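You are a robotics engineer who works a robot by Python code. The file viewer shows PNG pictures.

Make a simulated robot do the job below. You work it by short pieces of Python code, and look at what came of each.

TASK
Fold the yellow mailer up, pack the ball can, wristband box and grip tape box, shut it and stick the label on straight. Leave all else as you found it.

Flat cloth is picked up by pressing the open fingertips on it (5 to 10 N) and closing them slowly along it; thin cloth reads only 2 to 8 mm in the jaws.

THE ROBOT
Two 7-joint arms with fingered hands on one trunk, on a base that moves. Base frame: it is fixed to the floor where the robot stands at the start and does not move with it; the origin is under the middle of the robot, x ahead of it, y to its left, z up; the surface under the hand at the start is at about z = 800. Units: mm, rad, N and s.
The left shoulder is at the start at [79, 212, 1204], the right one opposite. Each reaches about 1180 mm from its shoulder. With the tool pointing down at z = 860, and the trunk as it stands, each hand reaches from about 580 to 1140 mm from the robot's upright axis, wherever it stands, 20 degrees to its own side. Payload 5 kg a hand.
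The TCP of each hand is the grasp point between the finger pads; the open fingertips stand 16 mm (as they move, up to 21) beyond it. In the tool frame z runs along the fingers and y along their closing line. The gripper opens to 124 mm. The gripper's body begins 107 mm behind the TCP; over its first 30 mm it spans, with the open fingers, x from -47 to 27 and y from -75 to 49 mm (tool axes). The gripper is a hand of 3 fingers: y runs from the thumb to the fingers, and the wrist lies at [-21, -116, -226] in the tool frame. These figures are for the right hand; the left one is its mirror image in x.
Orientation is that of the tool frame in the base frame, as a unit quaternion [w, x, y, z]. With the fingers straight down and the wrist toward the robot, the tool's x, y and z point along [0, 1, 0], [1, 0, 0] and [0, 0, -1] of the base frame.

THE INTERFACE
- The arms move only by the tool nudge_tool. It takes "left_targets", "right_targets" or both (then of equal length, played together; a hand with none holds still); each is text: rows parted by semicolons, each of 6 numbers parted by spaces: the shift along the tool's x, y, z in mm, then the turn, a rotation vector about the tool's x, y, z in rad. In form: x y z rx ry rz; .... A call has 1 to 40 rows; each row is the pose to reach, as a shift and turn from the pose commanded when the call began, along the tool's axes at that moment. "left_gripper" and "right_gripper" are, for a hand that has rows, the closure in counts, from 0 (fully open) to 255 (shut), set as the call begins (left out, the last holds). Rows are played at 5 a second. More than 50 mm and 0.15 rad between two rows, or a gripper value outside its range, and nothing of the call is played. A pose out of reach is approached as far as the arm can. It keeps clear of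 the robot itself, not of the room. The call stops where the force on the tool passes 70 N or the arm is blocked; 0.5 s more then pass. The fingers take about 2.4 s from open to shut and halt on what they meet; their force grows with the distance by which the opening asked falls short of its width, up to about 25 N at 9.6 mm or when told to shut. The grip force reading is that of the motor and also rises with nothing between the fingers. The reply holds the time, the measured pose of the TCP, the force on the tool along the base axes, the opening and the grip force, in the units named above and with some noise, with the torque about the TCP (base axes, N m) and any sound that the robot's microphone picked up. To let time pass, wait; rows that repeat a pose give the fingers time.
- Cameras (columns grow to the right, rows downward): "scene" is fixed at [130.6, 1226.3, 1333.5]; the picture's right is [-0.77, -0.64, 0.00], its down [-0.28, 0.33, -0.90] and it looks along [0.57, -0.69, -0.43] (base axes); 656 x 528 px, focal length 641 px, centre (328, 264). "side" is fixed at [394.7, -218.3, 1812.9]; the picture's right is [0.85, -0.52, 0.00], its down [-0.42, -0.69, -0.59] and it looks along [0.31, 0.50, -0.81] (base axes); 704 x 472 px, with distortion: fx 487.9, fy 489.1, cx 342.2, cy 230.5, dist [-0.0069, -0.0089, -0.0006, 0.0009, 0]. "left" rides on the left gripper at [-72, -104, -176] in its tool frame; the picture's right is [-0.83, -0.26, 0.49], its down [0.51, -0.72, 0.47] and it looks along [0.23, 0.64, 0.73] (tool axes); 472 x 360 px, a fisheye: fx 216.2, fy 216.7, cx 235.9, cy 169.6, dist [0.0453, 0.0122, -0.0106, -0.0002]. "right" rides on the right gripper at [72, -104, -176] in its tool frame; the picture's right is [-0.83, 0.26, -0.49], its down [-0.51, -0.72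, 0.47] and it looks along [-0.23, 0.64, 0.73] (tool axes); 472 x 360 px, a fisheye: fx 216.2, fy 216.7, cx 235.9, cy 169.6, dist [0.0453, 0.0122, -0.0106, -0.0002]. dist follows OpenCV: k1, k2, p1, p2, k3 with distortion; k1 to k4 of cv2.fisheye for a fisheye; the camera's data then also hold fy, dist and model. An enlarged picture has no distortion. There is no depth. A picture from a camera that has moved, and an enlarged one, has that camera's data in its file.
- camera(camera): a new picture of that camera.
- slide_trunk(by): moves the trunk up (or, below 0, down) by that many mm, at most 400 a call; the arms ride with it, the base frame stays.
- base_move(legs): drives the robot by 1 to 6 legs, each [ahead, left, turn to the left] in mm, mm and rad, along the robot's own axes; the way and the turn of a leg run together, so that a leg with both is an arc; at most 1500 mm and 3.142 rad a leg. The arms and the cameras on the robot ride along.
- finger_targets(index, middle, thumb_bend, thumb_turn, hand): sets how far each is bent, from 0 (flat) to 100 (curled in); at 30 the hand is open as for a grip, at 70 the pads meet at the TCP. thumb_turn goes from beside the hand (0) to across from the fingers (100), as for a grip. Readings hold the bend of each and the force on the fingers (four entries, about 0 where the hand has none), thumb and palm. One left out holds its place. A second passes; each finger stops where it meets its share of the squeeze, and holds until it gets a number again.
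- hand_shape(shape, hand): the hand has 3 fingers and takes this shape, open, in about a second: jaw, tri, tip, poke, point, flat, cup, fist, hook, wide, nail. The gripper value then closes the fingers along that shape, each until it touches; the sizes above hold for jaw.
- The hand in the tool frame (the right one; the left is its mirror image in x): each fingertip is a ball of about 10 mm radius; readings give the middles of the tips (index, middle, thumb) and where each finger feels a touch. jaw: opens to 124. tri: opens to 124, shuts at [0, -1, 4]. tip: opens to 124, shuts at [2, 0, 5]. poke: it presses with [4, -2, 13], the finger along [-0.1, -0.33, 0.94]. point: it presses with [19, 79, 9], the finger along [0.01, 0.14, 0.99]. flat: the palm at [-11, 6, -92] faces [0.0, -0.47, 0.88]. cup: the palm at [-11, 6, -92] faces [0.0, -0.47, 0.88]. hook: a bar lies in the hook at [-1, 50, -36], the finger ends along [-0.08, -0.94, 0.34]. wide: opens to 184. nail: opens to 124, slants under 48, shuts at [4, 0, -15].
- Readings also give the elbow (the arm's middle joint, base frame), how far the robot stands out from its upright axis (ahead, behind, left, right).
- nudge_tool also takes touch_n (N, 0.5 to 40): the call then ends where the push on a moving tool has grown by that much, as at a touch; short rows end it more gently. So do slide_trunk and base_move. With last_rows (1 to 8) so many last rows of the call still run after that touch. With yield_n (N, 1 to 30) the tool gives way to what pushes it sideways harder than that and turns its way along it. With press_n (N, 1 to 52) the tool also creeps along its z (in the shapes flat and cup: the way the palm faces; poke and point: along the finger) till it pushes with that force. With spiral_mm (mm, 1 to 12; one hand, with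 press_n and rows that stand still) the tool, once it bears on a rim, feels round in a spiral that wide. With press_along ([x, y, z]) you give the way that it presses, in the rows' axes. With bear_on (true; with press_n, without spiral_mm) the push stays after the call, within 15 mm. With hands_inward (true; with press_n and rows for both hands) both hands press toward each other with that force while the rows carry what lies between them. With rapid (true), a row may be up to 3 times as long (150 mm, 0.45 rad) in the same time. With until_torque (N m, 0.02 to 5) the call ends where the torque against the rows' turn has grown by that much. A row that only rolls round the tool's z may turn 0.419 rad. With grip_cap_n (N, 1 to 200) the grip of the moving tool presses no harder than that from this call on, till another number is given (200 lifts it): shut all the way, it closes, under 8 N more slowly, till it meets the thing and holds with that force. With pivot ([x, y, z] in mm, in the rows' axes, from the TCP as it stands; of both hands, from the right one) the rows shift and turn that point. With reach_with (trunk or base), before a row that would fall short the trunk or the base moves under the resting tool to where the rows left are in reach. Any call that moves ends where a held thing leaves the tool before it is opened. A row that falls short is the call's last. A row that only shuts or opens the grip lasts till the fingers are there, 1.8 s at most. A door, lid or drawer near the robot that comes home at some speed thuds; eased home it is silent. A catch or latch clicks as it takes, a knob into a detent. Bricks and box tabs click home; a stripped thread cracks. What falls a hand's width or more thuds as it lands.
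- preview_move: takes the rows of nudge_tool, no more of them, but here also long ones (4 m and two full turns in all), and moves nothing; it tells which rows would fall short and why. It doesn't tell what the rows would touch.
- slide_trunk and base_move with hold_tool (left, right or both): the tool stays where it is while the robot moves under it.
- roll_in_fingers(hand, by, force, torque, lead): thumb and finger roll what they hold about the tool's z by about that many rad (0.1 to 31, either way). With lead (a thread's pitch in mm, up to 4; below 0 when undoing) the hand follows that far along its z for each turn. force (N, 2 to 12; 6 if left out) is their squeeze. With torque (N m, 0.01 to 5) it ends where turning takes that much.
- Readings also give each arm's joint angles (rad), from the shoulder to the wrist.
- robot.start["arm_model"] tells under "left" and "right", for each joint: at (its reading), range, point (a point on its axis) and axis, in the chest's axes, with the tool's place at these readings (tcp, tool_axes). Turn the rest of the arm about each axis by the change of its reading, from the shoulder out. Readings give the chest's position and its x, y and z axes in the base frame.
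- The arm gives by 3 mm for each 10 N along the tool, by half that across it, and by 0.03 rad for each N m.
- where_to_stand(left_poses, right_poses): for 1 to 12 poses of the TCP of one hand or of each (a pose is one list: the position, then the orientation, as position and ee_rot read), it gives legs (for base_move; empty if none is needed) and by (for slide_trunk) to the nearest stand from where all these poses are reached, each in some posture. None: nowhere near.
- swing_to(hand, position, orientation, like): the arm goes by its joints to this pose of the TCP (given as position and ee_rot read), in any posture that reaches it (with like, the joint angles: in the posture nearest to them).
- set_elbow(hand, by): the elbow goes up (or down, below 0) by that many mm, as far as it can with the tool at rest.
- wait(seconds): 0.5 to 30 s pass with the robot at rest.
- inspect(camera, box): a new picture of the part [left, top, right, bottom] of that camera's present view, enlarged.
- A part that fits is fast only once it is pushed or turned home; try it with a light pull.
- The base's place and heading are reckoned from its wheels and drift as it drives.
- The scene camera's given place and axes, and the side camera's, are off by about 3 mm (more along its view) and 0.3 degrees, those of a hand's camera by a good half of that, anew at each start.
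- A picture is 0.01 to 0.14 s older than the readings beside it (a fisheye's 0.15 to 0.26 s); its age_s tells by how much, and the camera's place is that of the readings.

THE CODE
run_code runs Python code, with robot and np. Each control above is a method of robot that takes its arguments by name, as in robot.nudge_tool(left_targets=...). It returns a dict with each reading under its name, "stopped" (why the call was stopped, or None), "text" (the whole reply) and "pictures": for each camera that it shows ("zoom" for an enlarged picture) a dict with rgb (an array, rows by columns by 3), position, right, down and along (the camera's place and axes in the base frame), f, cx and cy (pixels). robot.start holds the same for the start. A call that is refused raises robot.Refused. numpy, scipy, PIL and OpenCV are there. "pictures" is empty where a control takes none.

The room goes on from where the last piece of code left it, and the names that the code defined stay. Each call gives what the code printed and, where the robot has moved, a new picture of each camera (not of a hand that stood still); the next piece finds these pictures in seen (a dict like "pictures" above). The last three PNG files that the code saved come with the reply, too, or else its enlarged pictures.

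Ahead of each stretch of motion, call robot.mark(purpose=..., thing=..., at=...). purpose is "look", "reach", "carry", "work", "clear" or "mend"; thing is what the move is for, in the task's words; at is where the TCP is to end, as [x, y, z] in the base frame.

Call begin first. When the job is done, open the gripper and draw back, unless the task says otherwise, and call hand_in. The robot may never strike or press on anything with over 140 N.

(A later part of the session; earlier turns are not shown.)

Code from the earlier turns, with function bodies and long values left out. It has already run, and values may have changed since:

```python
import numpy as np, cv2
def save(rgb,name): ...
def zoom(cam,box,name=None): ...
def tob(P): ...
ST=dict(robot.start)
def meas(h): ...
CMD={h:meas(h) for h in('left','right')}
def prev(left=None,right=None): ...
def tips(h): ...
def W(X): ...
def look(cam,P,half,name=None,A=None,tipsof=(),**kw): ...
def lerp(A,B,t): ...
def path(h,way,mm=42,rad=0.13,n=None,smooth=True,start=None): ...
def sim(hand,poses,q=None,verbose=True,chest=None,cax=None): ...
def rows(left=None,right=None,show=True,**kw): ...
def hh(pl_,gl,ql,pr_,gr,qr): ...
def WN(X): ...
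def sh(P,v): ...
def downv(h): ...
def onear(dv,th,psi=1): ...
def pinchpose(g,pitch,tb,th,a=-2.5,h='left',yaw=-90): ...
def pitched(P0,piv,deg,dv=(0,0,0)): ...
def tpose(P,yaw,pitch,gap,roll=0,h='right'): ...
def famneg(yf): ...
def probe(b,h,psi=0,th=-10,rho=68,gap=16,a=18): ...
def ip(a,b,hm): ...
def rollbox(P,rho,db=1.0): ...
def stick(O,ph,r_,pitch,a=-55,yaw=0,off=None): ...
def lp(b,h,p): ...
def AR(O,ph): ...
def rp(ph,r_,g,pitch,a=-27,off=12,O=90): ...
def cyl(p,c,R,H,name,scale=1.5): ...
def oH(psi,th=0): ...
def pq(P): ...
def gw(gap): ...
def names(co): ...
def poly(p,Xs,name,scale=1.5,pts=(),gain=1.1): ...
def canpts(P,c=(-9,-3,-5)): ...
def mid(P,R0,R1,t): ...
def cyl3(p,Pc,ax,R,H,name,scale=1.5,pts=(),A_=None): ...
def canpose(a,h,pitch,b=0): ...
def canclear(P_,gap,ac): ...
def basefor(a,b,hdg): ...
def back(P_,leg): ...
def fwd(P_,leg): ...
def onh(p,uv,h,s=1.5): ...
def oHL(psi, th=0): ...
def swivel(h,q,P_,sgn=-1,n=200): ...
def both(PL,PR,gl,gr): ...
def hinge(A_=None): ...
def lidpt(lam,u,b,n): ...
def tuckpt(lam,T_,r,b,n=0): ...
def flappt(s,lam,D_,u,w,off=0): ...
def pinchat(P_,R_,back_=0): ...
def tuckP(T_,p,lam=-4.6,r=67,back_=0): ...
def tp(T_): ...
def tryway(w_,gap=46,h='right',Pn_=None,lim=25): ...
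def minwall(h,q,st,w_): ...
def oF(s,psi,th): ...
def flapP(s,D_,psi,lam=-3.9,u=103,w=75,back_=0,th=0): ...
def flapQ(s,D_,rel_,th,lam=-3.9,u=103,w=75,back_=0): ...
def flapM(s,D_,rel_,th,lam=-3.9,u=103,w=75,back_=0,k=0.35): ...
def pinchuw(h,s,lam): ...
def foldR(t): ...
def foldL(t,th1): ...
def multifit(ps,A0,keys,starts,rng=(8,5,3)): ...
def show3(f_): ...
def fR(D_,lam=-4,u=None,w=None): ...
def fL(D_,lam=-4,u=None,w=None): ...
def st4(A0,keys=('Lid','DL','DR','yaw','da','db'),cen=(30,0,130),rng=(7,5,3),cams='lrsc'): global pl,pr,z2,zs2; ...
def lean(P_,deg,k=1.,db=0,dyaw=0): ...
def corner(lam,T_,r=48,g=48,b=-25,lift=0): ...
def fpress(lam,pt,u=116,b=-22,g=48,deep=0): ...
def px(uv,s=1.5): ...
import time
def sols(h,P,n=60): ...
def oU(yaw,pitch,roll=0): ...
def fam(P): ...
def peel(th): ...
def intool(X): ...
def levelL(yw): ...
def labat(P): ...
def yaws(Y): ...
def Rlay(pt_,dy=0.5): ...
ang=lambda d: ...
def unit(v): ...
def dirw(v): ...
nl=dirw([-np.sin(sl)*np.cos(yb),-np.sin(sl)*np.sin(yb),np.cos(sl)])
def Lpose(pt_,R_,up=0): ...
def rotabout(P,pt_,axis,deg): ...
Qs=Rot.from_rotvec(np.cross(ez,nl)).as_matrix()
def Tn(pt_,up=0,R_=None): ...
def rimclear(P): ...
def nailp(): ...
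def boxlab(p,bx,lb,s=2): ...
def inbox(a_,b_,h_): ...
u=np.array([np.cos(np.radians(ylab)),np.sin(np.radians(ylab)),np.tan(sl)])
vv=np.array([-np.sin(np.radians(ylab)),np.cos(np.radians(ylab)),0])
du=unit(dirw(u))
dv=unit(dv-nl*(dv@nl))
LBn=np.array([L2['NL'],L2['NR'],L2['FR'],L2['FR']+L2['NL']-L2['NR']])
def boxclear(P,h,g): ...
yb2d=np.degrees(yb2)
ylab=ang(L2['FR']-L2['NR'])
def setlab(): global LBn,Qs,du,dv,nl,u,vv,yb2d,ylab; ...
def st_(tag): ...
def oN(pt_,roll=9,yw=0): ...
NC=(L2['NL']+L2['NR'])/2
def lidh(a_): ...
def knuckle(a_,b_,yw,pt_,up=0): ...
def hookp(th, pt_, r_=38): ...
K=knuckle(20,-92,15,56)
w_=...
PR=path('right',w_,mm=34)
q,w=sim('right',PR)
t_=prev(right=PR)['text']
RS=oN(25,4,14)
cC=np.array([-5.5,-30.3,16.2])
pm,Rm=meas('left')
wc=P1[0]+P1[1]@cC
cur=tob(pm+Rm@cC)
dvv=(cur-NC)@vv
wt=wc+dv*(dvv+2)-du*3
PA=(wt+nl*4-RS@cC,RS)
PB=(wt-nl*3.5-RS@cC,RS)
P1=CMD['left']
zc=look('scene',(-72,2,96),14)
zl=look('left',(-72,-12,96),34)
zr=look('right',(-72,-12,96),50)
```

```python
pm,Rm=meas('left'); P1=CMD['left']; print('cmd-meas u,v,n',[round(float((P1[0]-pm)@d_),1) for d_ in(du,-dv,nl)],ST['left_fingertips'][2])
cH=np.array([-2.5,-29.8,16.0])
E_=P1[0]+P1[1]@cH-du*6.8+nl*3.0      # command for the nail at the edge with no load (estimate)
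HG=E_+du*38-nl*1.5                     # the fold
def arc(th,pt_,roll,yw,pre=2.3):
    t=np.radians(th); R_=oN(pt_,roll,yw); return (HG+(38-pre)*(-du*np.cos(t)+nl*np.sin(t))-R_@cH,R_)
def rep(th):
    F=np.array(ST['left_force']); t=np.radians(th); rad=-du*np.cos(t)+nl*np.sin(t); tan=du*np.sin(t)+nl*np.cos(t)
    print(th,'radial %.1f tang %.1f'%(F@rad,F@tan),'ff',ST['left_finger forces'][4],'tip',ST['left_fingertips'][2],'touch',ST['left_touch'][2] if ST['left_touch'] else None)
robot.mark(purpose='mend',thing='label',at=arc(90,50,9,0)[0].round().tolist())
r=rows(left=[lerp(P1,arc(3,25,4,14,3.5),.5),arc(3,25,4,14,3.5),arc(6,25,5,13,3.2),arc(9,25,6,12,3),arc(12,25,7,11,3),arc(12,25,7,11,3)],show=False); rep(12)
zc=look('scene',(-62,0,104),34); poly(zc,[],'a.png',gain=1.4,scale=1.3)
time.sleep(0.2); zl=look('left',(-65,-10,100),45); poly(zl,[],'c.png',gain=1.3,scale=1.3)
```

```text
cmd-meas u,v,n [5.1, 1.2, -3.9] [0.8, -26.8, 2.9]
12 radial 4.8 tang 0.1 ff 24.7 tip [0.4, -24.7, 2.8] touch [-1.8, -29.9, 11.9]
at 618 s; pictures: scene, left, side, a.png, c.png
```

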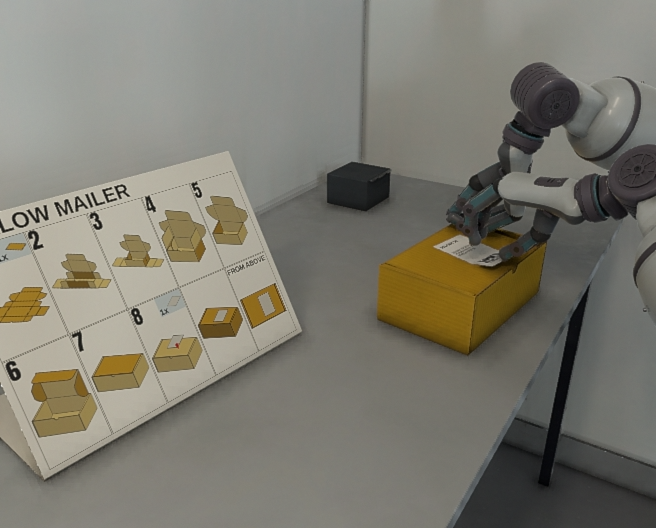

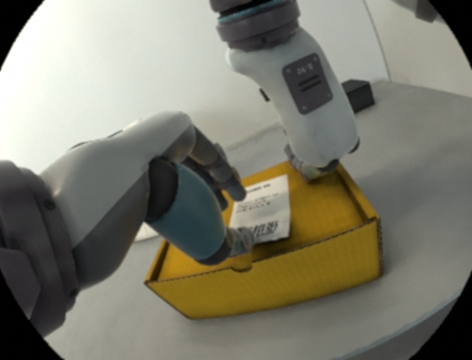

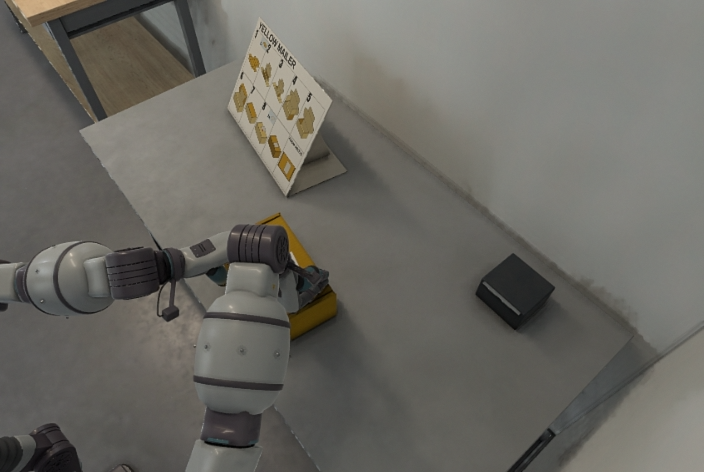

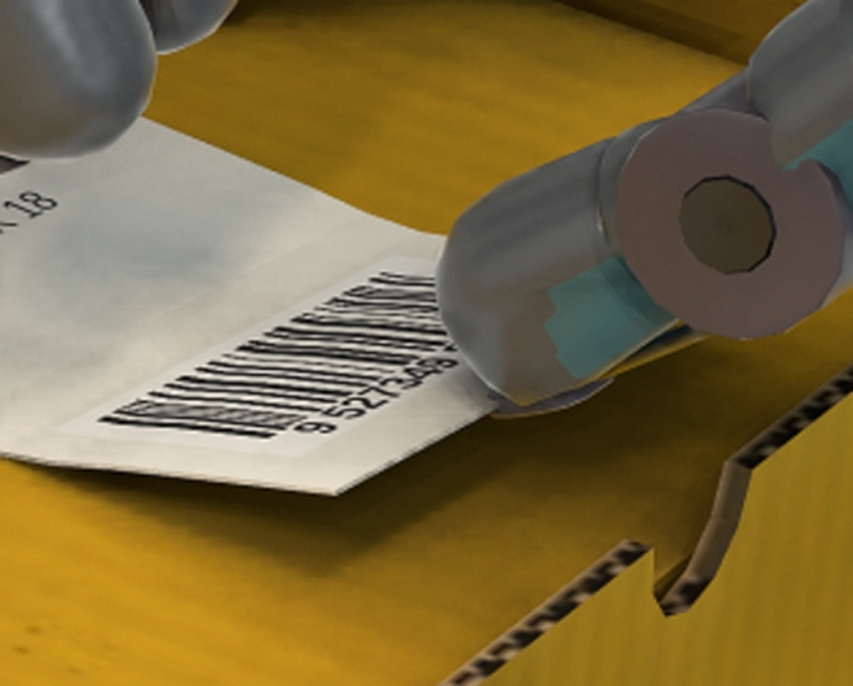

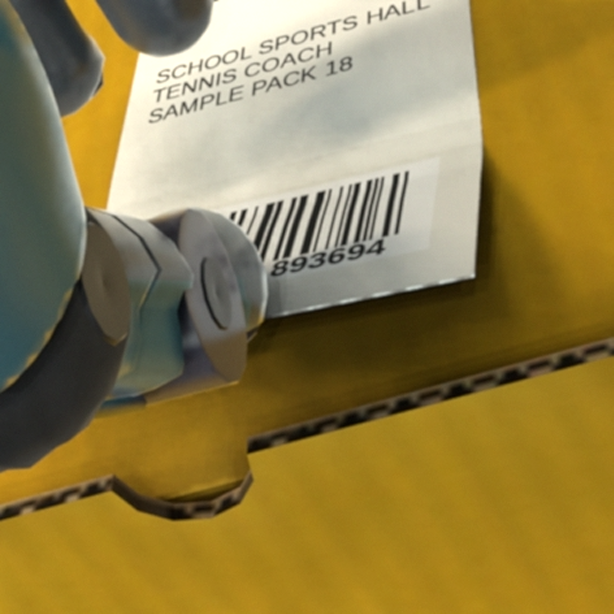

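```python
for ths,nm in ((((17,26,8,9),(22,27,8,7),(27,28,9,5),(32,29,9,3),(32,29,9,3)),'a.png'),(((38,31,9,2),(44,33,9,1),(50,35,9,0),(55,37,9,0),(55,37,9,0)),'b.png')):
    r=rows(left=[arc(*t,pre=2.5) for t in ths],show=False); rep(ths[-1][0])
    zc=look('scene',(-52,0,114),38); poly(zc,[],nm,gain=1.4,scale=1.3)
    if ST['left_finger forces'][4]<0.5: break
time.sleep(0.2); zl=look('left',(-55,-10,110),50); poly(zl,[],'c.png',gain=1.3,scale=1.3)
```

```text
32 radial 0.8 tang -0.8 ff 24.4 tip [-2.0, -27.2, 3.7] touch [0.6, -31.8, 14.3]
55 radial 2.6 tang 0.2 ff 2.8 tip [-0.7, -21.8, 3.2] touch [2.5, -23.9, 13.9]
at 621 s; pictures: scene, left, side, a.png, b.png, c.png
```

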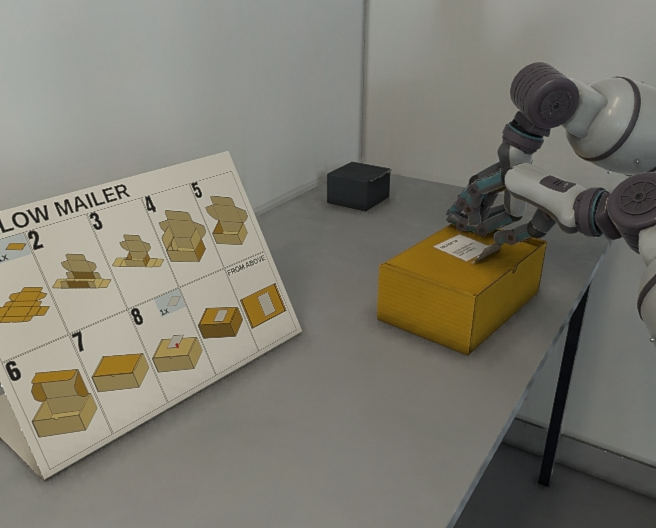

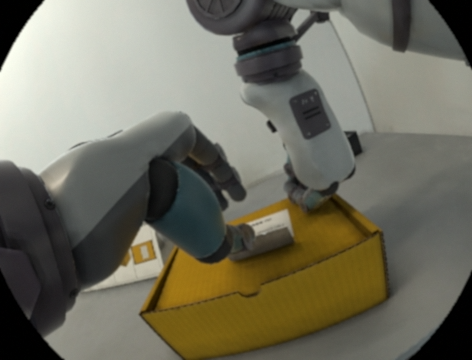

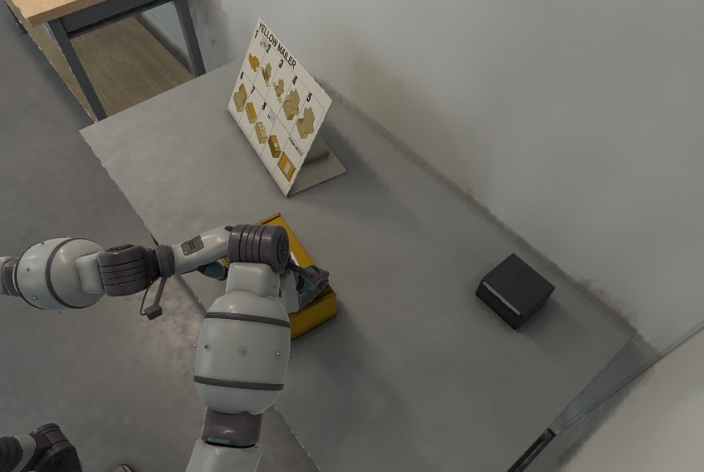

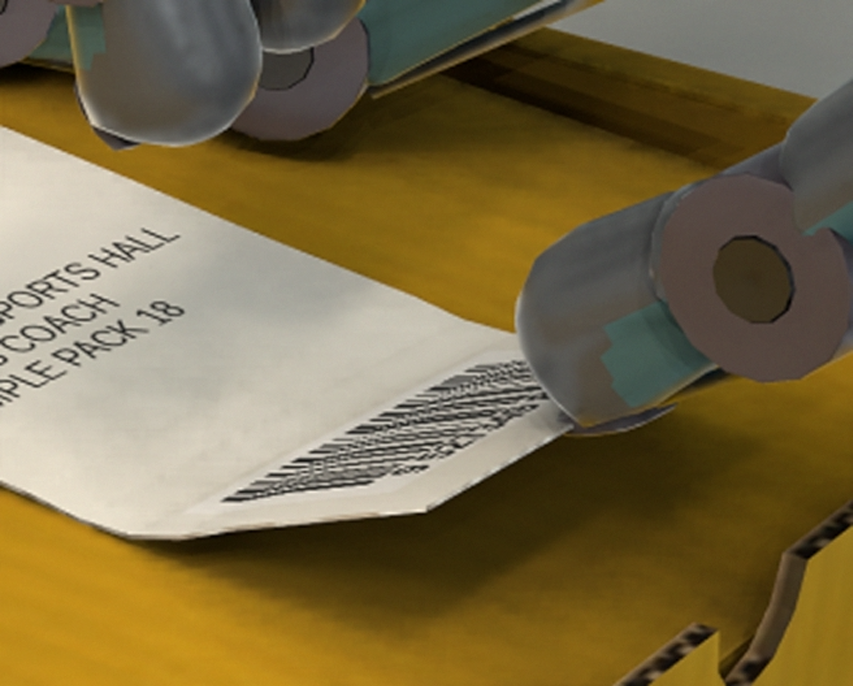

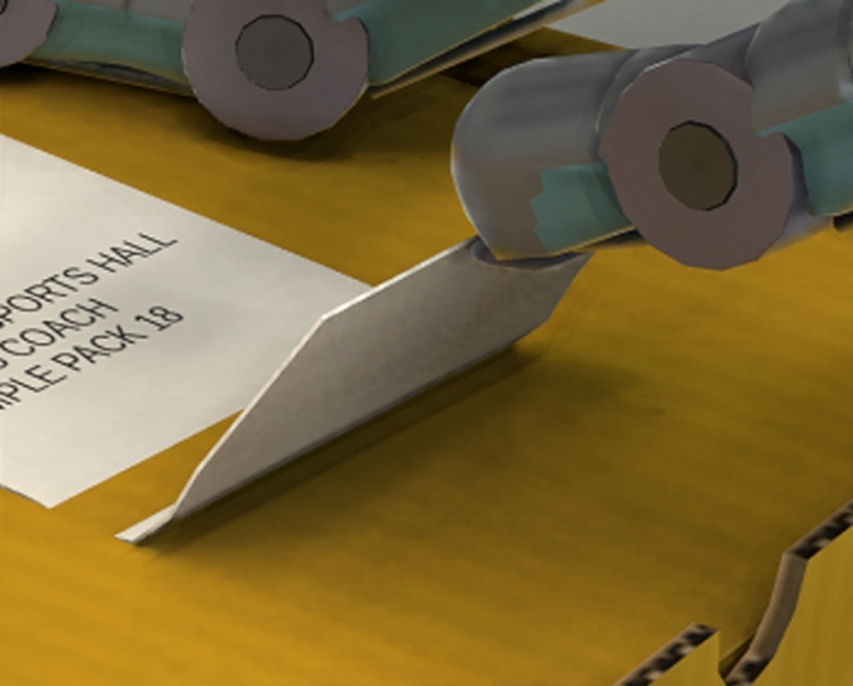

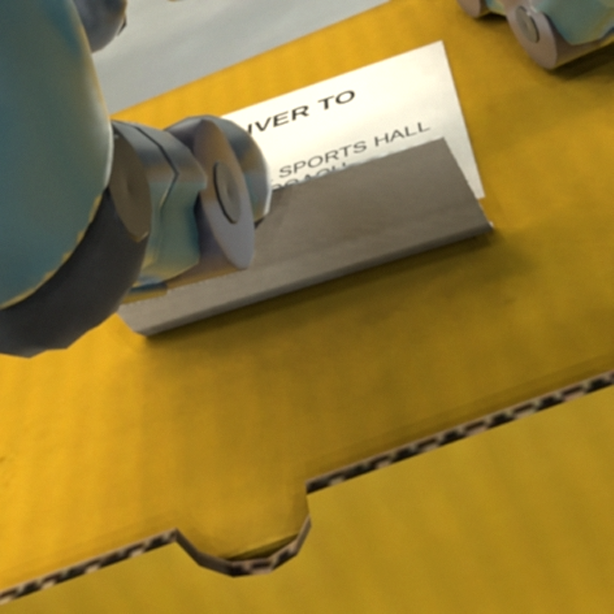

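```python
print(HG,cH,u,vv,du,dv,nl,Qs,ylab,NC,LBn)
print({k:v for k,v in ST.items() if k not in('pictures','text')})
ps=robot.camera(camera='scene'); pl=robot.camera(camera='left')
```

```text
[538.17222622 345.38183616 892.66040593] [ -2.5 -29.8  16. ] [ 0.95294744 -0.30313557  0.05328288] [0.30313557 0.95294744 0.        ] [ 0.99573584 -0.07535989  0.0532074 ] [-0.07517191 -0.9971551  -0.00555848] [-0.05318462 -0.00155705  0.99858348] [[ 9.98586032e-01 -4.13958239e-05 -5.31595264e-02]
 [-4.13958239e-05  9.99998788e-01 -1.55631682e-03]
 [ 5.31595264e-02  1.55631682e-03  9.98584820e-01]] -17.64603063336023 [-78.5869775   -0.55167734  94.23383118] [[-66.86895259  36.04445601  94.45189788]
 [-90.3050024  -37.14781068  94.01576448]
 [ 17.52168938 -71.44781994 100.01104517]
 [ 40.95773919   1.74444676 100.44717858]]
{'stopped': None, 'clock': 620.8, 'left_position': [526.0, 352.5, 951.3], 'left_ee_rot': [0.3, 0.671, 0.653, 0.181], 'left_force': [-1.4, 0.5, 2.2], 'left_ft_torque': [0.01, 0.03, -0.03], 'left_finger_gap': 29.8, 'left_gripper_force': 0.0, 'left_shape': 'wide', 'left_bend': [60.0, 60.0, 61.0, 100.0], 'left_finger forces': [0.1, 0.0, 0.0, 0.0, 2.8, 0.0], 'left_fingertips': [[-8.1, 24.7, 5.2], [16.1, 24.6, 5.5], [-0.7, -21.8, 3.2]], 'left_joint angles': [0.572, 0.298, -0.848, 1.991, -0.374, -0.848, 0.944], 'left_elbow': [-26.2, 675.0, 910.2], 'right_position': [634.2, 269.6, 918.8], 'right_ee_rot': [-0.374, 0.707, -0.533, 0.277], 'right_force': [2.7, -0.1, 19.9], 'right_ft_torque': [0.06, 0.74, -0.02], 'right_finger_gap': 0.0, 'right_gripper_force': 25.0, 'right_shape': 'wide', 'right_bend': [70.0, 72.0, 72.0, 100.0], 'right_finger forces': [0.0, 19.5, 0.1, 0.0, 0.0, 0.0], 'right_fingertips': [[3.7, 5.6, 4.7], [-15.0, -0.6, 2.4], [-2.8, -5.6, 1.7]], 'right_joint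 angles': [0.799, 0.583, -0.578, 1.82, 0.627, -1.66, -2.543], 'right_elbow': [241.2, -63.4, 1010.8], 'trunk travel left (down, up)': [-529.0, 34.0], 'robot x, y, heading': [-140.6, 307.8, 0.261], 'stands out': [761.0, 260.0, 413.0, 554.0], 'chest position': [-129.7, 312.5, 1351.4], 'chest axes': [[0.9367, 0.2464, -0.2486], [-0.2545, 0.9671, -0.0005], [0.2403, 0.0637, 0.9686]], 'arm_model': {'left': {'at': [0.52011, 1.00758, 0.33371, 2.10853, 0.99397, -1.49191, 0.28815], 'range': [[-1.15192, 2.96706], [-0.40143, 2.56563], [-2.56563, 2.56563], [0.03491, 2.51327], [-2.86234, 2.86234], [-2.00713, 2.00713], [-3.00197, 3.00197]], 'point': [[20.0, 127.9, 0.0], [20.0, 211.7, 0.0], [58.1, 333.1, -66.5], [171.4, 622.5, -196.1], [255.8, 611.8, -77.7], [390.9, 526.9, 176.7], [441.4, 526.9, 154.9]], 'axis': [[0.0, -1.0, 0.0], [0.8678, 0.0, 0.497], [-0.2653, -0.8456, 0.4632], [0.6812, -0.5044, -0.5306], [-0.4501, 0.2829, -0.847], [-0.1124, -0.9589, -0.2606], [-0.9186, 0.0003, 0.3952]], 'slides': [False, False, False, False, False, False, False], 'tcp': [603.3, 505.5, 38.2], 'tool_axes': [[0.0001, 1.0, -0.0004], [0.8685, 0.0001, 0.4958], [0.4958, -0.0004, -0.8685]]}, 'right': {'at': [1.16483, -0.03595, -0.42481, 1.92353, -0.03508, -1.93819, 0.41242], 'range': [[-1.15192, 2.96706], [-0.40143, 2.56563], [-2.56563, 2.56563], [0.03491, 2.51327], [-2.86234, 2.86234], [-2.00713, 2.00713], [-3.00197, 3.00197]], 'point': [[20.0, -128.0, 0.0], [20.0, -211.7, 0.0], [151.8, -206.6, -56.6], [471.7, -179.8, -158.5], [508.0, -120.6, -30.3], [510.3, -8.2, 248.2], [560.8, -8.2, 226.5]], 'axis': [[0.0, -1.0, 0.0], [-0.3948, 0.0, -0.9187], [0.9182, 0.0359, -0.3946], [0.1928, -0.9105, 0.3657], [0.0076, 0.3741, 0.9274], [0.1582, -0.9162, 0.3683], [0.9187, -0.0001, -0.3948]], 'slides': [False, False, False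, False, False, False, False], 'tcp': [722.7, 13.1, 109.8], 'tool_axes': [[0.0001, 1.0, 0.0], [0.8683, -0.0001, 0.4961], [0.4961, 0.0, -0.8683]]}}, "left joints allow a turn about the tool's z of": [5.76, -2.269], "right joints allow a turn about the tool's z of": [3.491, -0.873], 'the right forearm leant on something, up to 33 N': '', 'stops so far': 1, 'stopped in row 7 (right hand)': 'the arm was blocked (forearm on something outside); the commanded pose is now the measured one', 'the right forearm leant on something, up to 10 N': '', 'left_still pressing with': 5, 'left_touch': [None, None, [2.5, -23.9, 13.9]], 'stopped in row 1 (left hand)': 'the held thing left the tool; the commanded pose is now the measured one', 'right_touch': [None, [-16.3, 48.1, -28.9], None], 'stopped in row 16 (right hand)': "the force on the tool changed by as much as was asked; the commanded pose now lies on the row's line, as far along as the tool got", 'left_mean force': [0.47, -0.17, 2.32], 'right_mean force': [0.2, -0.35, 9.94], 'stopped in row 4 (right hand)': "the force on the tool changed by as much as was asked; the commanded pose now lies on the row's line, as far along as the tool got", 'stopped in row 6 (right hand)': 'the held thing left the tool; the commanded pose is now the measured one', 'stopped in row 8 (right hand)': "the force on the tool changed by as much as was asked; the commanded pose now lies on the row's line, as far along as the tool got", 'stopped in row 3 (right hand)': 'the held thing left the tool; the commanded pose is now the measured one', 'right_still pressing with': 20, 'stopped in row 2 (right hand)': 'the held thing left the tool; the commanded pose is now the measured one', 'heard': 'click, click', 'stopped in row 4 (left hand)': "the force on the tool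 changed by as much as was asked; the commanded pose now lies on the row's line, as far along as the tool got", 'stopped in row 6 (left hand)': "the force on the tool changed by as much as was asked; the commanded pose now lies on the row's line, as far along as the tool got"}
at 621 s; pictures: none, as the robot has not moved
```

```python
save(ps['pictures']['scene']['rgb'],'s.png'); save(pl['pictures']['left']['rgb'],'l.png')
```

```text
at 621 s; pictures: s.png, l.png
```

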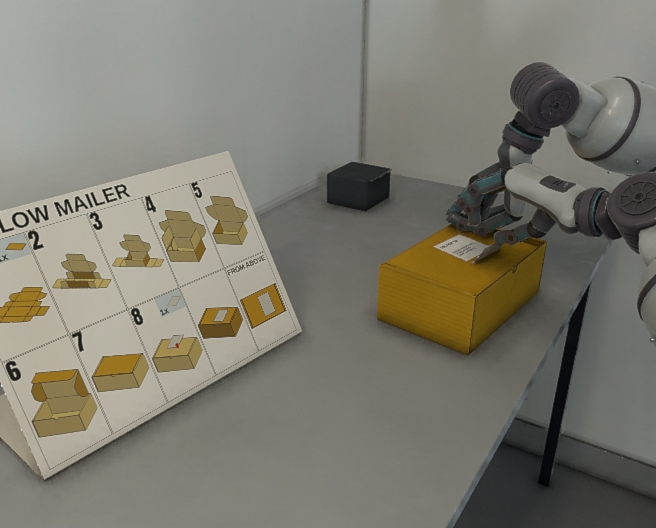

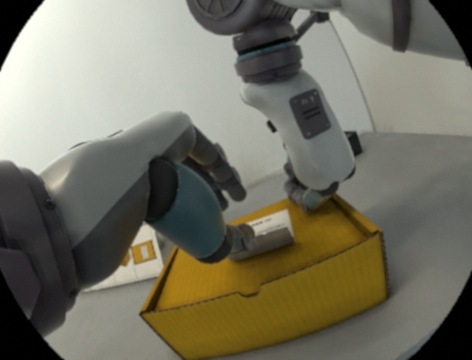

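```python
zs=look('scene',tob(HG)+[0,0,20],75); save(np.clip(zs['rgb']*1.4,0,255),'zs.png')
zl=zoom('left',[190,185,320,285]); save(np.clip(zl['rgb']*1.3,0,255),'zl.png')
zb=zoom('scene',[130,270,300,390]); save(np.clip(zb['rgb']*1.2,0,255),'zb.png')
print(tob(HG), [tob(t).round(1) for t in tips('left')])
```

```text
[-32.64448424 -13.47817424  92.66040593] [array([-23.7, -16.5, 164.4]), array([-16.2,   6.1, 160.5]), array([-57.7,  -2.2, 135.1])]
at 621 s; pictures: zs.png, zl.png, zb.png
```

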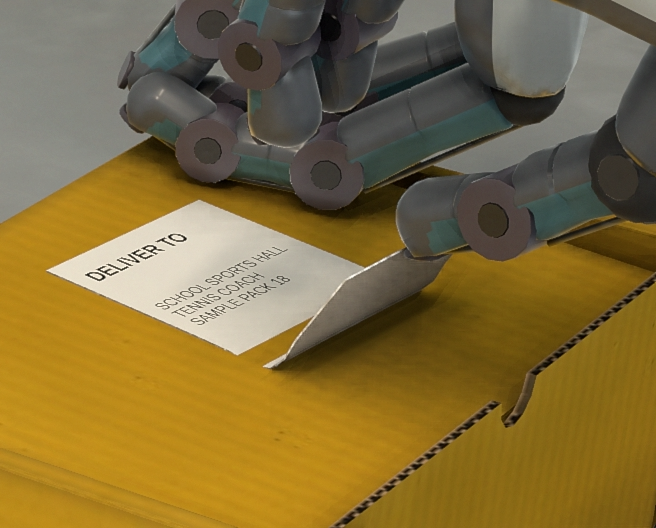

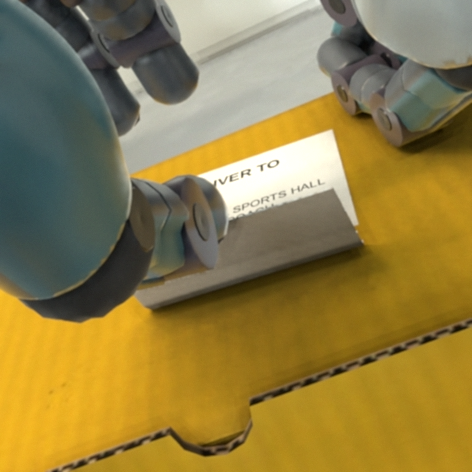

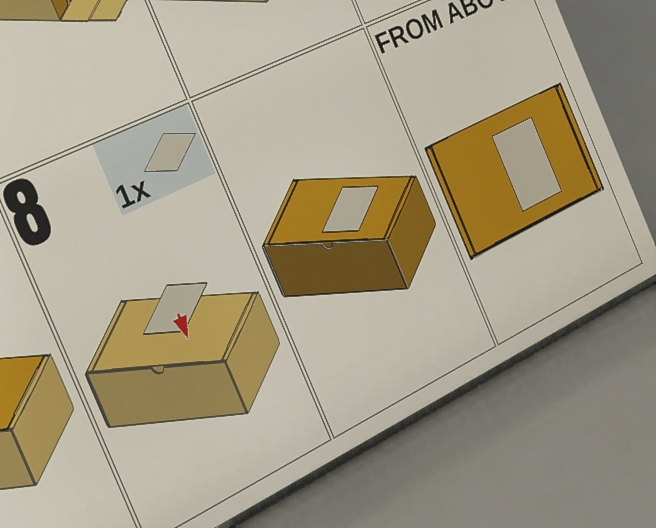

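```python
Pn=[arc(th,37+(th-55)*0.17,9,0,pre=2.3) for th in (62,69,76,83,90)]
print([boxclear(P,'left',30) for P in Pn[-1:]])
ql,_=sim('left',Pn)
print(hh(Pn[-1],30,ql,meas('right'),0,np.array(ST['right_joint angles'])))
robot.mark(purpose='mend',thing='label',at=Pn[-1][0].tolist())
r=rows(left=Pn+[Pn[-1]]); rep(90)
zs=look('scene',tob(HG)+[0,0,20],75); save(np.clip(zs['rgb']*1.4,0,255),'zs.png')
zl=zoom('left',[190,185,320,285]); save(np.clip(zl['rgb']*1.3,0,255),'zl.png')
```

```text
[(29, 'thumb', [-23.0, -9.0, 140.0], 129)]
left q [ 0.55  0.26 -0.82  1.94 -0.5  -0.74  1.  ] err 0.2 elbow [-518.  422.  105.] wrist [-244.   97.  229.] {'tab': 180, 'wall': 682, 'board': 413}
(42, 'index', 'flange')
t 623.2 stopped: None ["left joints allow a turn about the tool's z of: [2.443, -2.618]", 'stops so far: 1']
  l tcp [-25.3  -8.7 159.4] F [-0.8  0.3 -0.1] gap 30.9 ff [0.0, 0.0, 0.0, 0.1, 0.0, 0.1] elb [-519.  417.  103.] 
     tips [[-7.3, -20.8, 174.7], [0.2, 1.9, 170.7], [-40.9, -7.2, 138.3]]
  r tcp [  43.3 -109.4  118.9] F [ 0.8 -0.4 19.9] gap 0.0 ff [0.0, 20.1, 0.0, 0.1, 0.0, 0.1] elb [-418. -345.  212.] 
     tips [[44.2, -113.0, 111.6], [44.9, -94.3, 118.2], [47.8, -106.4, 122.6]]
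90 radial -0.1 tang -0.8 ff 0.0 tip [-0.1, -26.0, 3.8] touch None
at 623 s; pictures: scene, left, side, zs.png, zl.png
```

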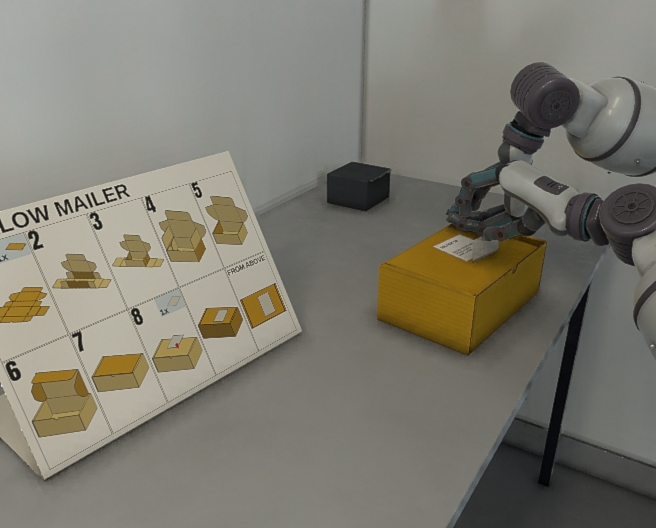

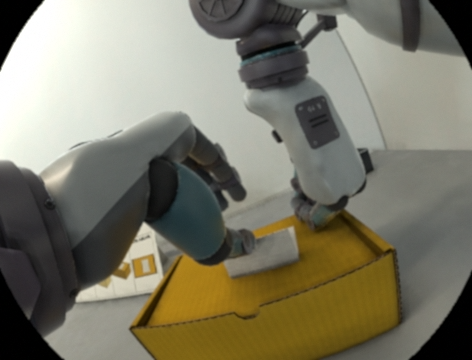

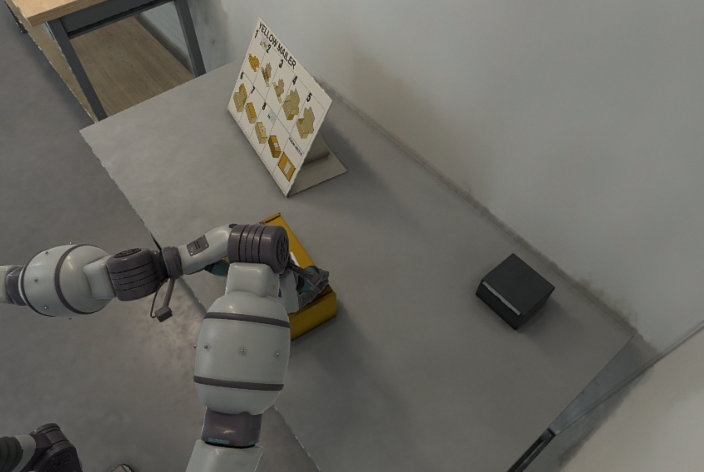

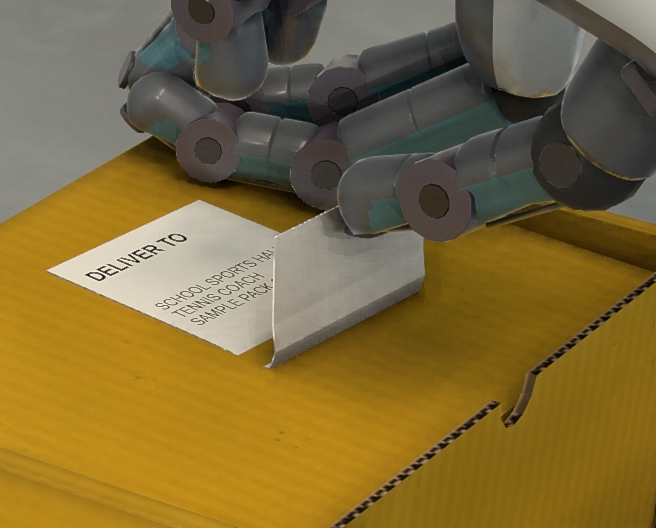

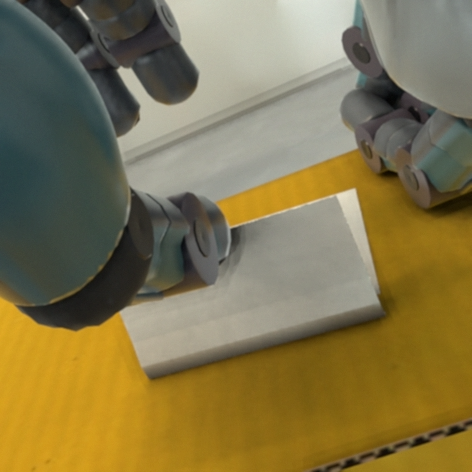

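```python
cB=np.array([-0.1,-26,3.8])
def ballp(uu,nn,pt_,roll=0,v_=3,yw=0):
    R_=oN(pt_,roll,yw); return (HG+du*uu+nl*nn-dv*v_-R_@cB,R_)
Pn=[arc(th,43,9,0,pre=3.8) for th in (99,108,117)]
b0=Pn[-1][0]+Pn[-1][1]@cB-HG; print(b0@du,b0@nl,-b0@dv)
Pn+=[ballp(8.5,36,43,8),ballp(5,29,42,6),ballp(1,25,37,4)]
print([boxclear(P,'left',30) for P in Pn[-3:]])
ql,_=sim('left',Pn)
print([hh(P,30,ql,meas('right'),0,np.array(ST['right_joint angles'])) for P in Pn[2:]])
robot.mark(purpose='mend',thing='label',at=Pn[-1][0].tolist())
r=rows(left=Pn); rep(110)
zs=look('scene',tob(HG)+[0,0,20],75); save(np.clip(zs['rgb']*1.4,0,255),'zs.png')
zl=zoom('left',[190,185,320,285]); save(np.clip(zl['rgb']*1.3,0,255),'zl.png')
```

```text
9.998125930660667 41.47383506257282 4.17279031431688
[(19, 'thumb', [-9.0, -12.0, 130.0], 119), (11, 'thumb', [-12.0, -12.0, 122.0], 112), (7, 'thumb', [-15.0, -11.0, 118.0], 108)]
left q [ 0.61  0.26 -0.87  1.9  -0.41 -0.84  0.9 ] err 0.2 elbow [-489.  422.  116.] wrist [-229.   83.  234.] {'tab': 167, 'wall': 670, 'board': 399}
[(42, 'index', 'flange'), (41, 'index', 'flange'), (40, 'index', 'flange'), (36, 'palmA', 'flange')]
t 624.9 stopped: None ["left joints allow a turn about the tool's z of: [2.094, -0.698]", 'stops so far: 1']
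  l tcp [-16.6 -15.7 136.2] F [-0.1  0.2 -0.4] gap 30.8 ff [0.0, 0.0, 0.0, 0.0, 0.2, 0.0] elb [-488.  421.  117.] 
     tips [[2.3, -29.4, 148.7], [9.7, -6.4, 146.9], [-33.5, -11.8, 116.5]]
  r tcp [  43.3 -109.4  118.8] F [ 1.9 -1.6 20.2] gap 0.0 ff [0.1, 20.0, 0.0, 0.0, 0.0, 0.1] elb [-418. -345.  212.] 
     tips [[44.2, -113.0, 111.5], [44.9, -94.3, 118.1], [47.8, -106.4, 122.5]]
110 radial -0.4 tang -0.1 ff 0.2 tip [-0.1, -26.0, 3.8] touch None
at 625 s; pictures: scene, left, side, zs.png, zl.png
```

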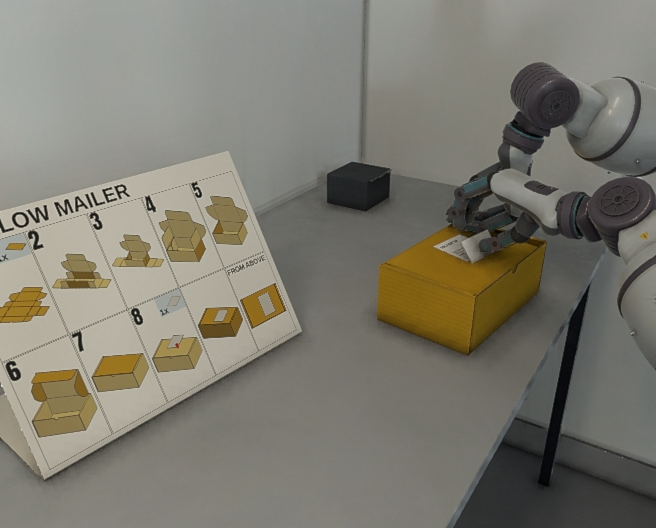

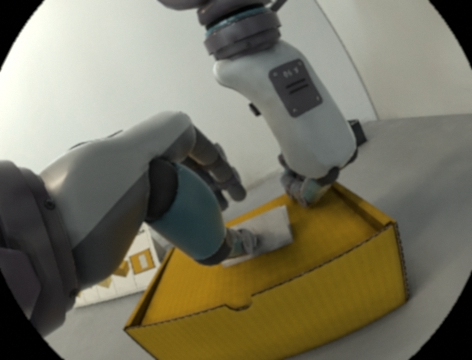

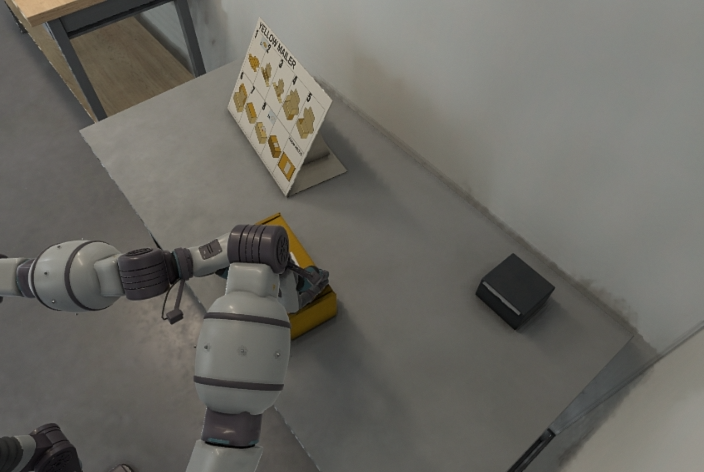

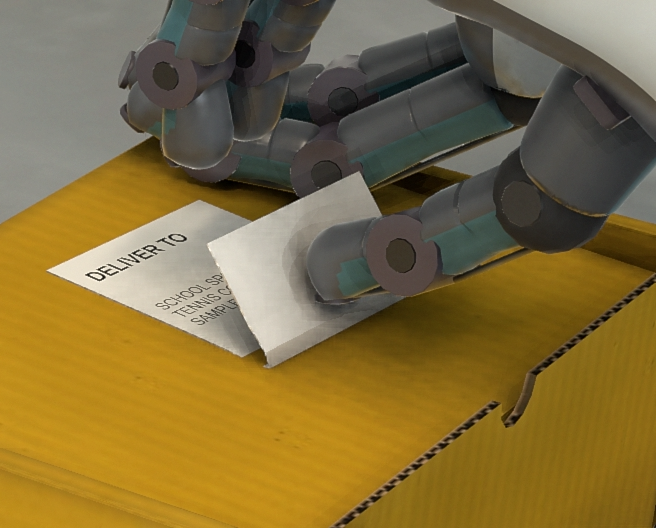

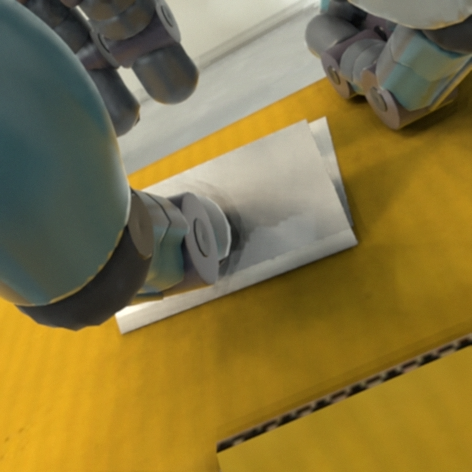

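```python
def flapT(th,r_,pt_=None,v_=2,yw=0,hg=None):
    t=np.radians(th); hg=HG if hg is None else hg
    return (hg+r_*(-du*np.cos(t)+nl*np.sin(t))-dv*v_,oN(90-th if pt_ is None else pt_,0,yw))
qr=np.array(ST['right_joint angles'])
for th in (60,66,72,80,90):
    P=flapT(th,27); ql,_=sim('left',path('left',[P]),verbose=False); print(th,hh(P,0,ql,meas('right'),0,qr),boxclear(P,'left',0))
for (uu,nn,pt_) in [(10,50,20),(35,62,20),(50,90,20),(35,62,35),(60,100,35),(0,110,40),(20,62,45)]:
    P=(HG+du*uu+nl*nn-dv*2,oN(pt_,0,0)); ql,_=sim('left',path('left',[P]),verbose=False); print(uu,nn,pt_,hh(P,0,ql,meas('right'),0,qr))
```

```text
60 (44, 'palmA', 'flange') (-5, 'thumb', [-37.0, -10.0, 106.0], 96)
66 (35, 'palmA', 'flange') (-2, 'thumb', [-35.0, -10.0, 109.0], 98)
72 (28, 'palmA', 'flange') (0, 'thumb', [-34.0, -10.0, 111.0], 100)
80 (23, 'palmA', 'flange') (2, 'thumb', [-31.0, -11.0, 113.0], 102)
90 (19, 'cam', 'arm') (4, 'thumb', [-27.0, -11.0, 115.0], 105)
10 50 20 (19, 'palmA', 'flange')
35 62 20 (17, 'palmA', 'flange')
50 90 20 (16, 'palmA', 'arm')
35 62 35 (19, 'palmA', 'flange')
60 100 35 (15, 'palmA', 'arm')
0 110 40 (23, 'index', 'flange')
20 62 45 (29, 'index', 'flange')
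at 625 s; pictures: none, as the robot has not moved
```

```python
Pf=flapT(70,27.5)
robot.mark(purpose='mend',thing='label',at=Pf[0].tolist())
Pn=[ballp(-4,24,31,2.5),ballp(-8,23,25,1),ballp(-11,22.5,20,0,v_=2)]
r=rows(left=Pn,show=False)
P0=Pn[-1]
r=rows(left=[lerp(P0,Pf,t) for t in(0.1,0.3,0.55,0.8,1,1,1,1)],left_gripper=255,grip_cap_n=22)
st_('pinch'); print(ST['left_fingertips'],ST['left_touch'],ST['left_finger forces'],ST['left_gripper_force'])
zs=look('scene',tob(HG)+[0,0,20],75); save(np.clip(zs['rgb']*1.4,0,255),'zs.png')
zl=zoom('left',[190,185,320,285]); save(np.clip(zl['rgb']*1.3,0,255),'zl.png')
```

```text
t 628.2 stopped: None ["left joints allow a turn about the tool's z of: [2.967, -0.524]", 'stops so far: 1']
  l tcp [-43.1  -7.7 118.5] F [ 0.7 -0.9  0.5] gap 0.2 ff [14.9, 7.8, 0.0, 0.0, 19.8, 0.1] elb [-448.  422.  138.] 
     tips [[-38.9, -15.4, 116.8], [-31.1, 5.5, 116.8], [-49.0, -5.2, 112.2]]
  r tcp [  43.2 -109.4  118.7] F [ 1.1  0.4 19.8] gap 0.0 ff [0.0, 20.2, 0.1, 0.0, 0.1, 0.0] elb [-418. -345.  212.] 
     tips [[44.1, -113.0, 111.4], [44.8, -94.3, 118.0], [47.7, -106.4, 122.4]]
pinch L u 1.0 v -0.6 up 0.5 | R u 2.0 v 0.8 ff 19.8 [14.9, 7.8] nail [-43.   -7.3 116.2] tip [0.6, -8.4, 3.2]
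[[-6.1, 5.1, 4.0], [16.2, 6.1, 4.6], [0.6, -8.4, 3.2]] [[-6.3, -1.1, 4.6], [14.9, -0.9, 3.4], [0.4, -1.0, 2.1]] [14.9, 7.8, 0.0, 0.0, 19.8, 0.1] 21.6
at 628 s; pictures: scene, left, side, zs.png, zl.png
```

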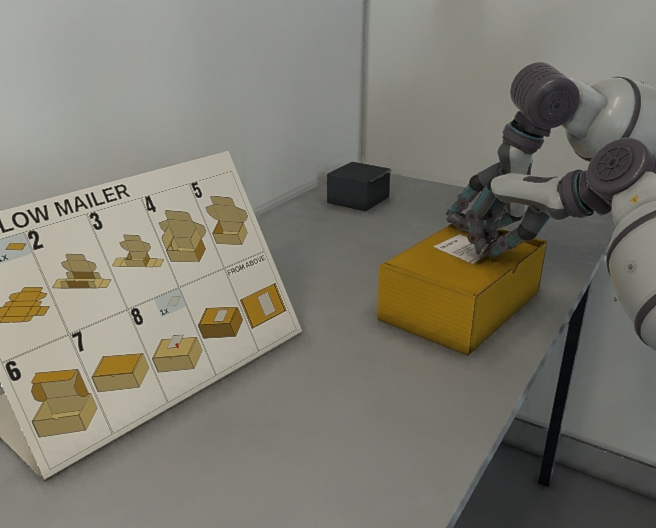

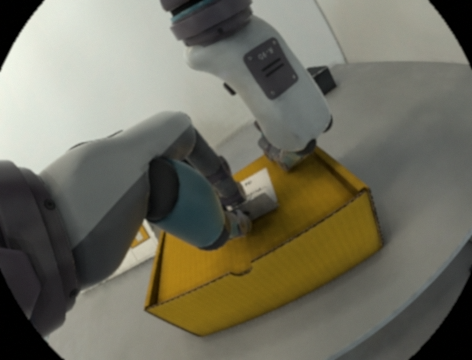

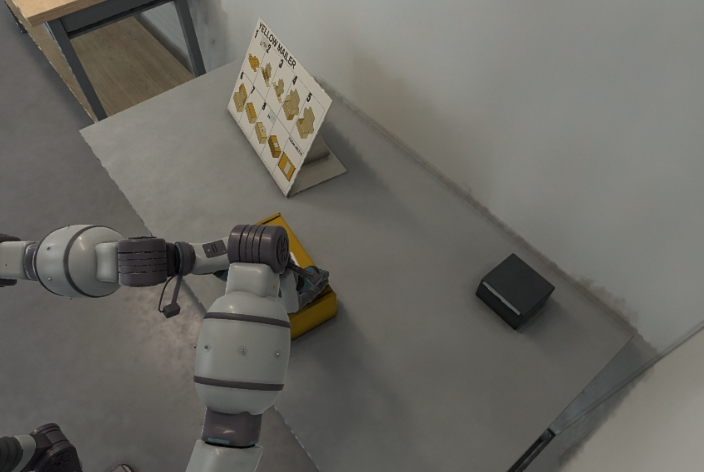

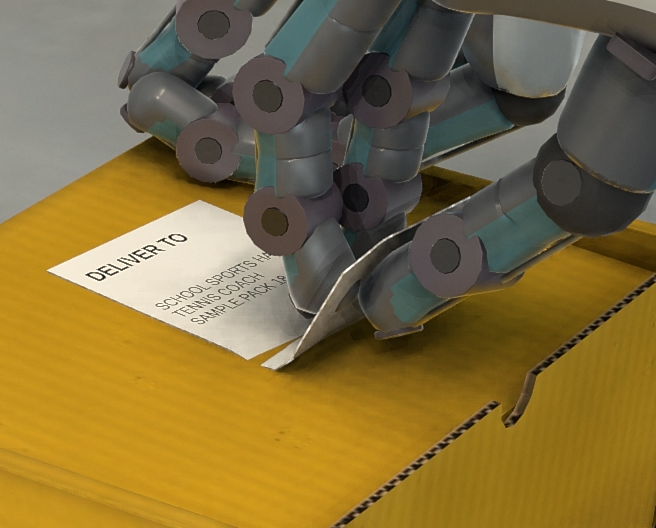

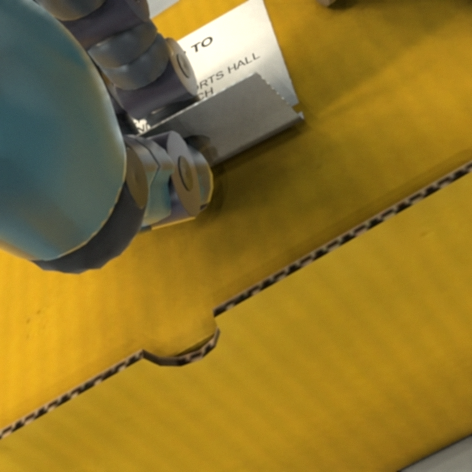

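```python
P0=CMD['left']
Pn=[sh(P0,nl*d+du*d*0.1) for d in (2,4,6,8,10,12)]
robot.mark(purpose='mend',thing='label',at=Pn[-1][0].tolist())
r=rows(left=Pn,touch_n=9)
st_('pull'); print((meas('left')[0]-P0[0])@nl, ST['left_touch'],ST['left_finger forces'], r.get('heard'))
zs=look('scene',tob(HG)+[15,0,20],85); save(np.clip(zs['rgb']*1.4,0,255),'zs.png')
zl=zoom('left',[190,185,320,285]); save(np.clip(zl['rgb']*1.3,0,255),'zl.png')
```

```text
t 630.0 stopped: None ["left joints allow a turn about the tool's z of: [2.967, -0.524]", 'stops so far: 1']
  l tcp [-41.2  -6.2 129.2] F [ 1.9  0.2 -0.7] gap 0.2 ff [14.6, 11.1, 0.1, 0.0, 16.9, 0.0] elb [-445.  422.  136.] 
     tips [[-35.8, -15.5, 126.6], [-32.6, 8.1, 127.8], [-47.5, -5.0, 123.1]]
  r tcp [  43.2 -109.3  118.7] F [ 0.6 -0.8 20.4] gap 0.0 ff [0.1, 20.1, 0.1, 0.0, 0.0, 0.1] elb [-417. -346.  210.] 
     tips [[44.1, -112.9, 111.4], [44.7, -94.2, 118.0], [47.7, -106.3, 122.4]]
pull L u 1.7 v 0.7 up -0.8 | R u 1.9 v -0.4 ff 16.9 [14.6, 11.1] nail [-41.2  -7.5 126.3] tip [-0.7, -8.3, 3.1]
11.171429971274467 [[-7.2, -0.3, 6.0], [9.3, 0.1, 2.8], [-1.3, -0.8, 2.8]] [14.6, 11.1, 0.1, 0.0, 16.9, 0.0] None
at 630 s; pictures: scene, left, side, zs.png, zl.png
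```

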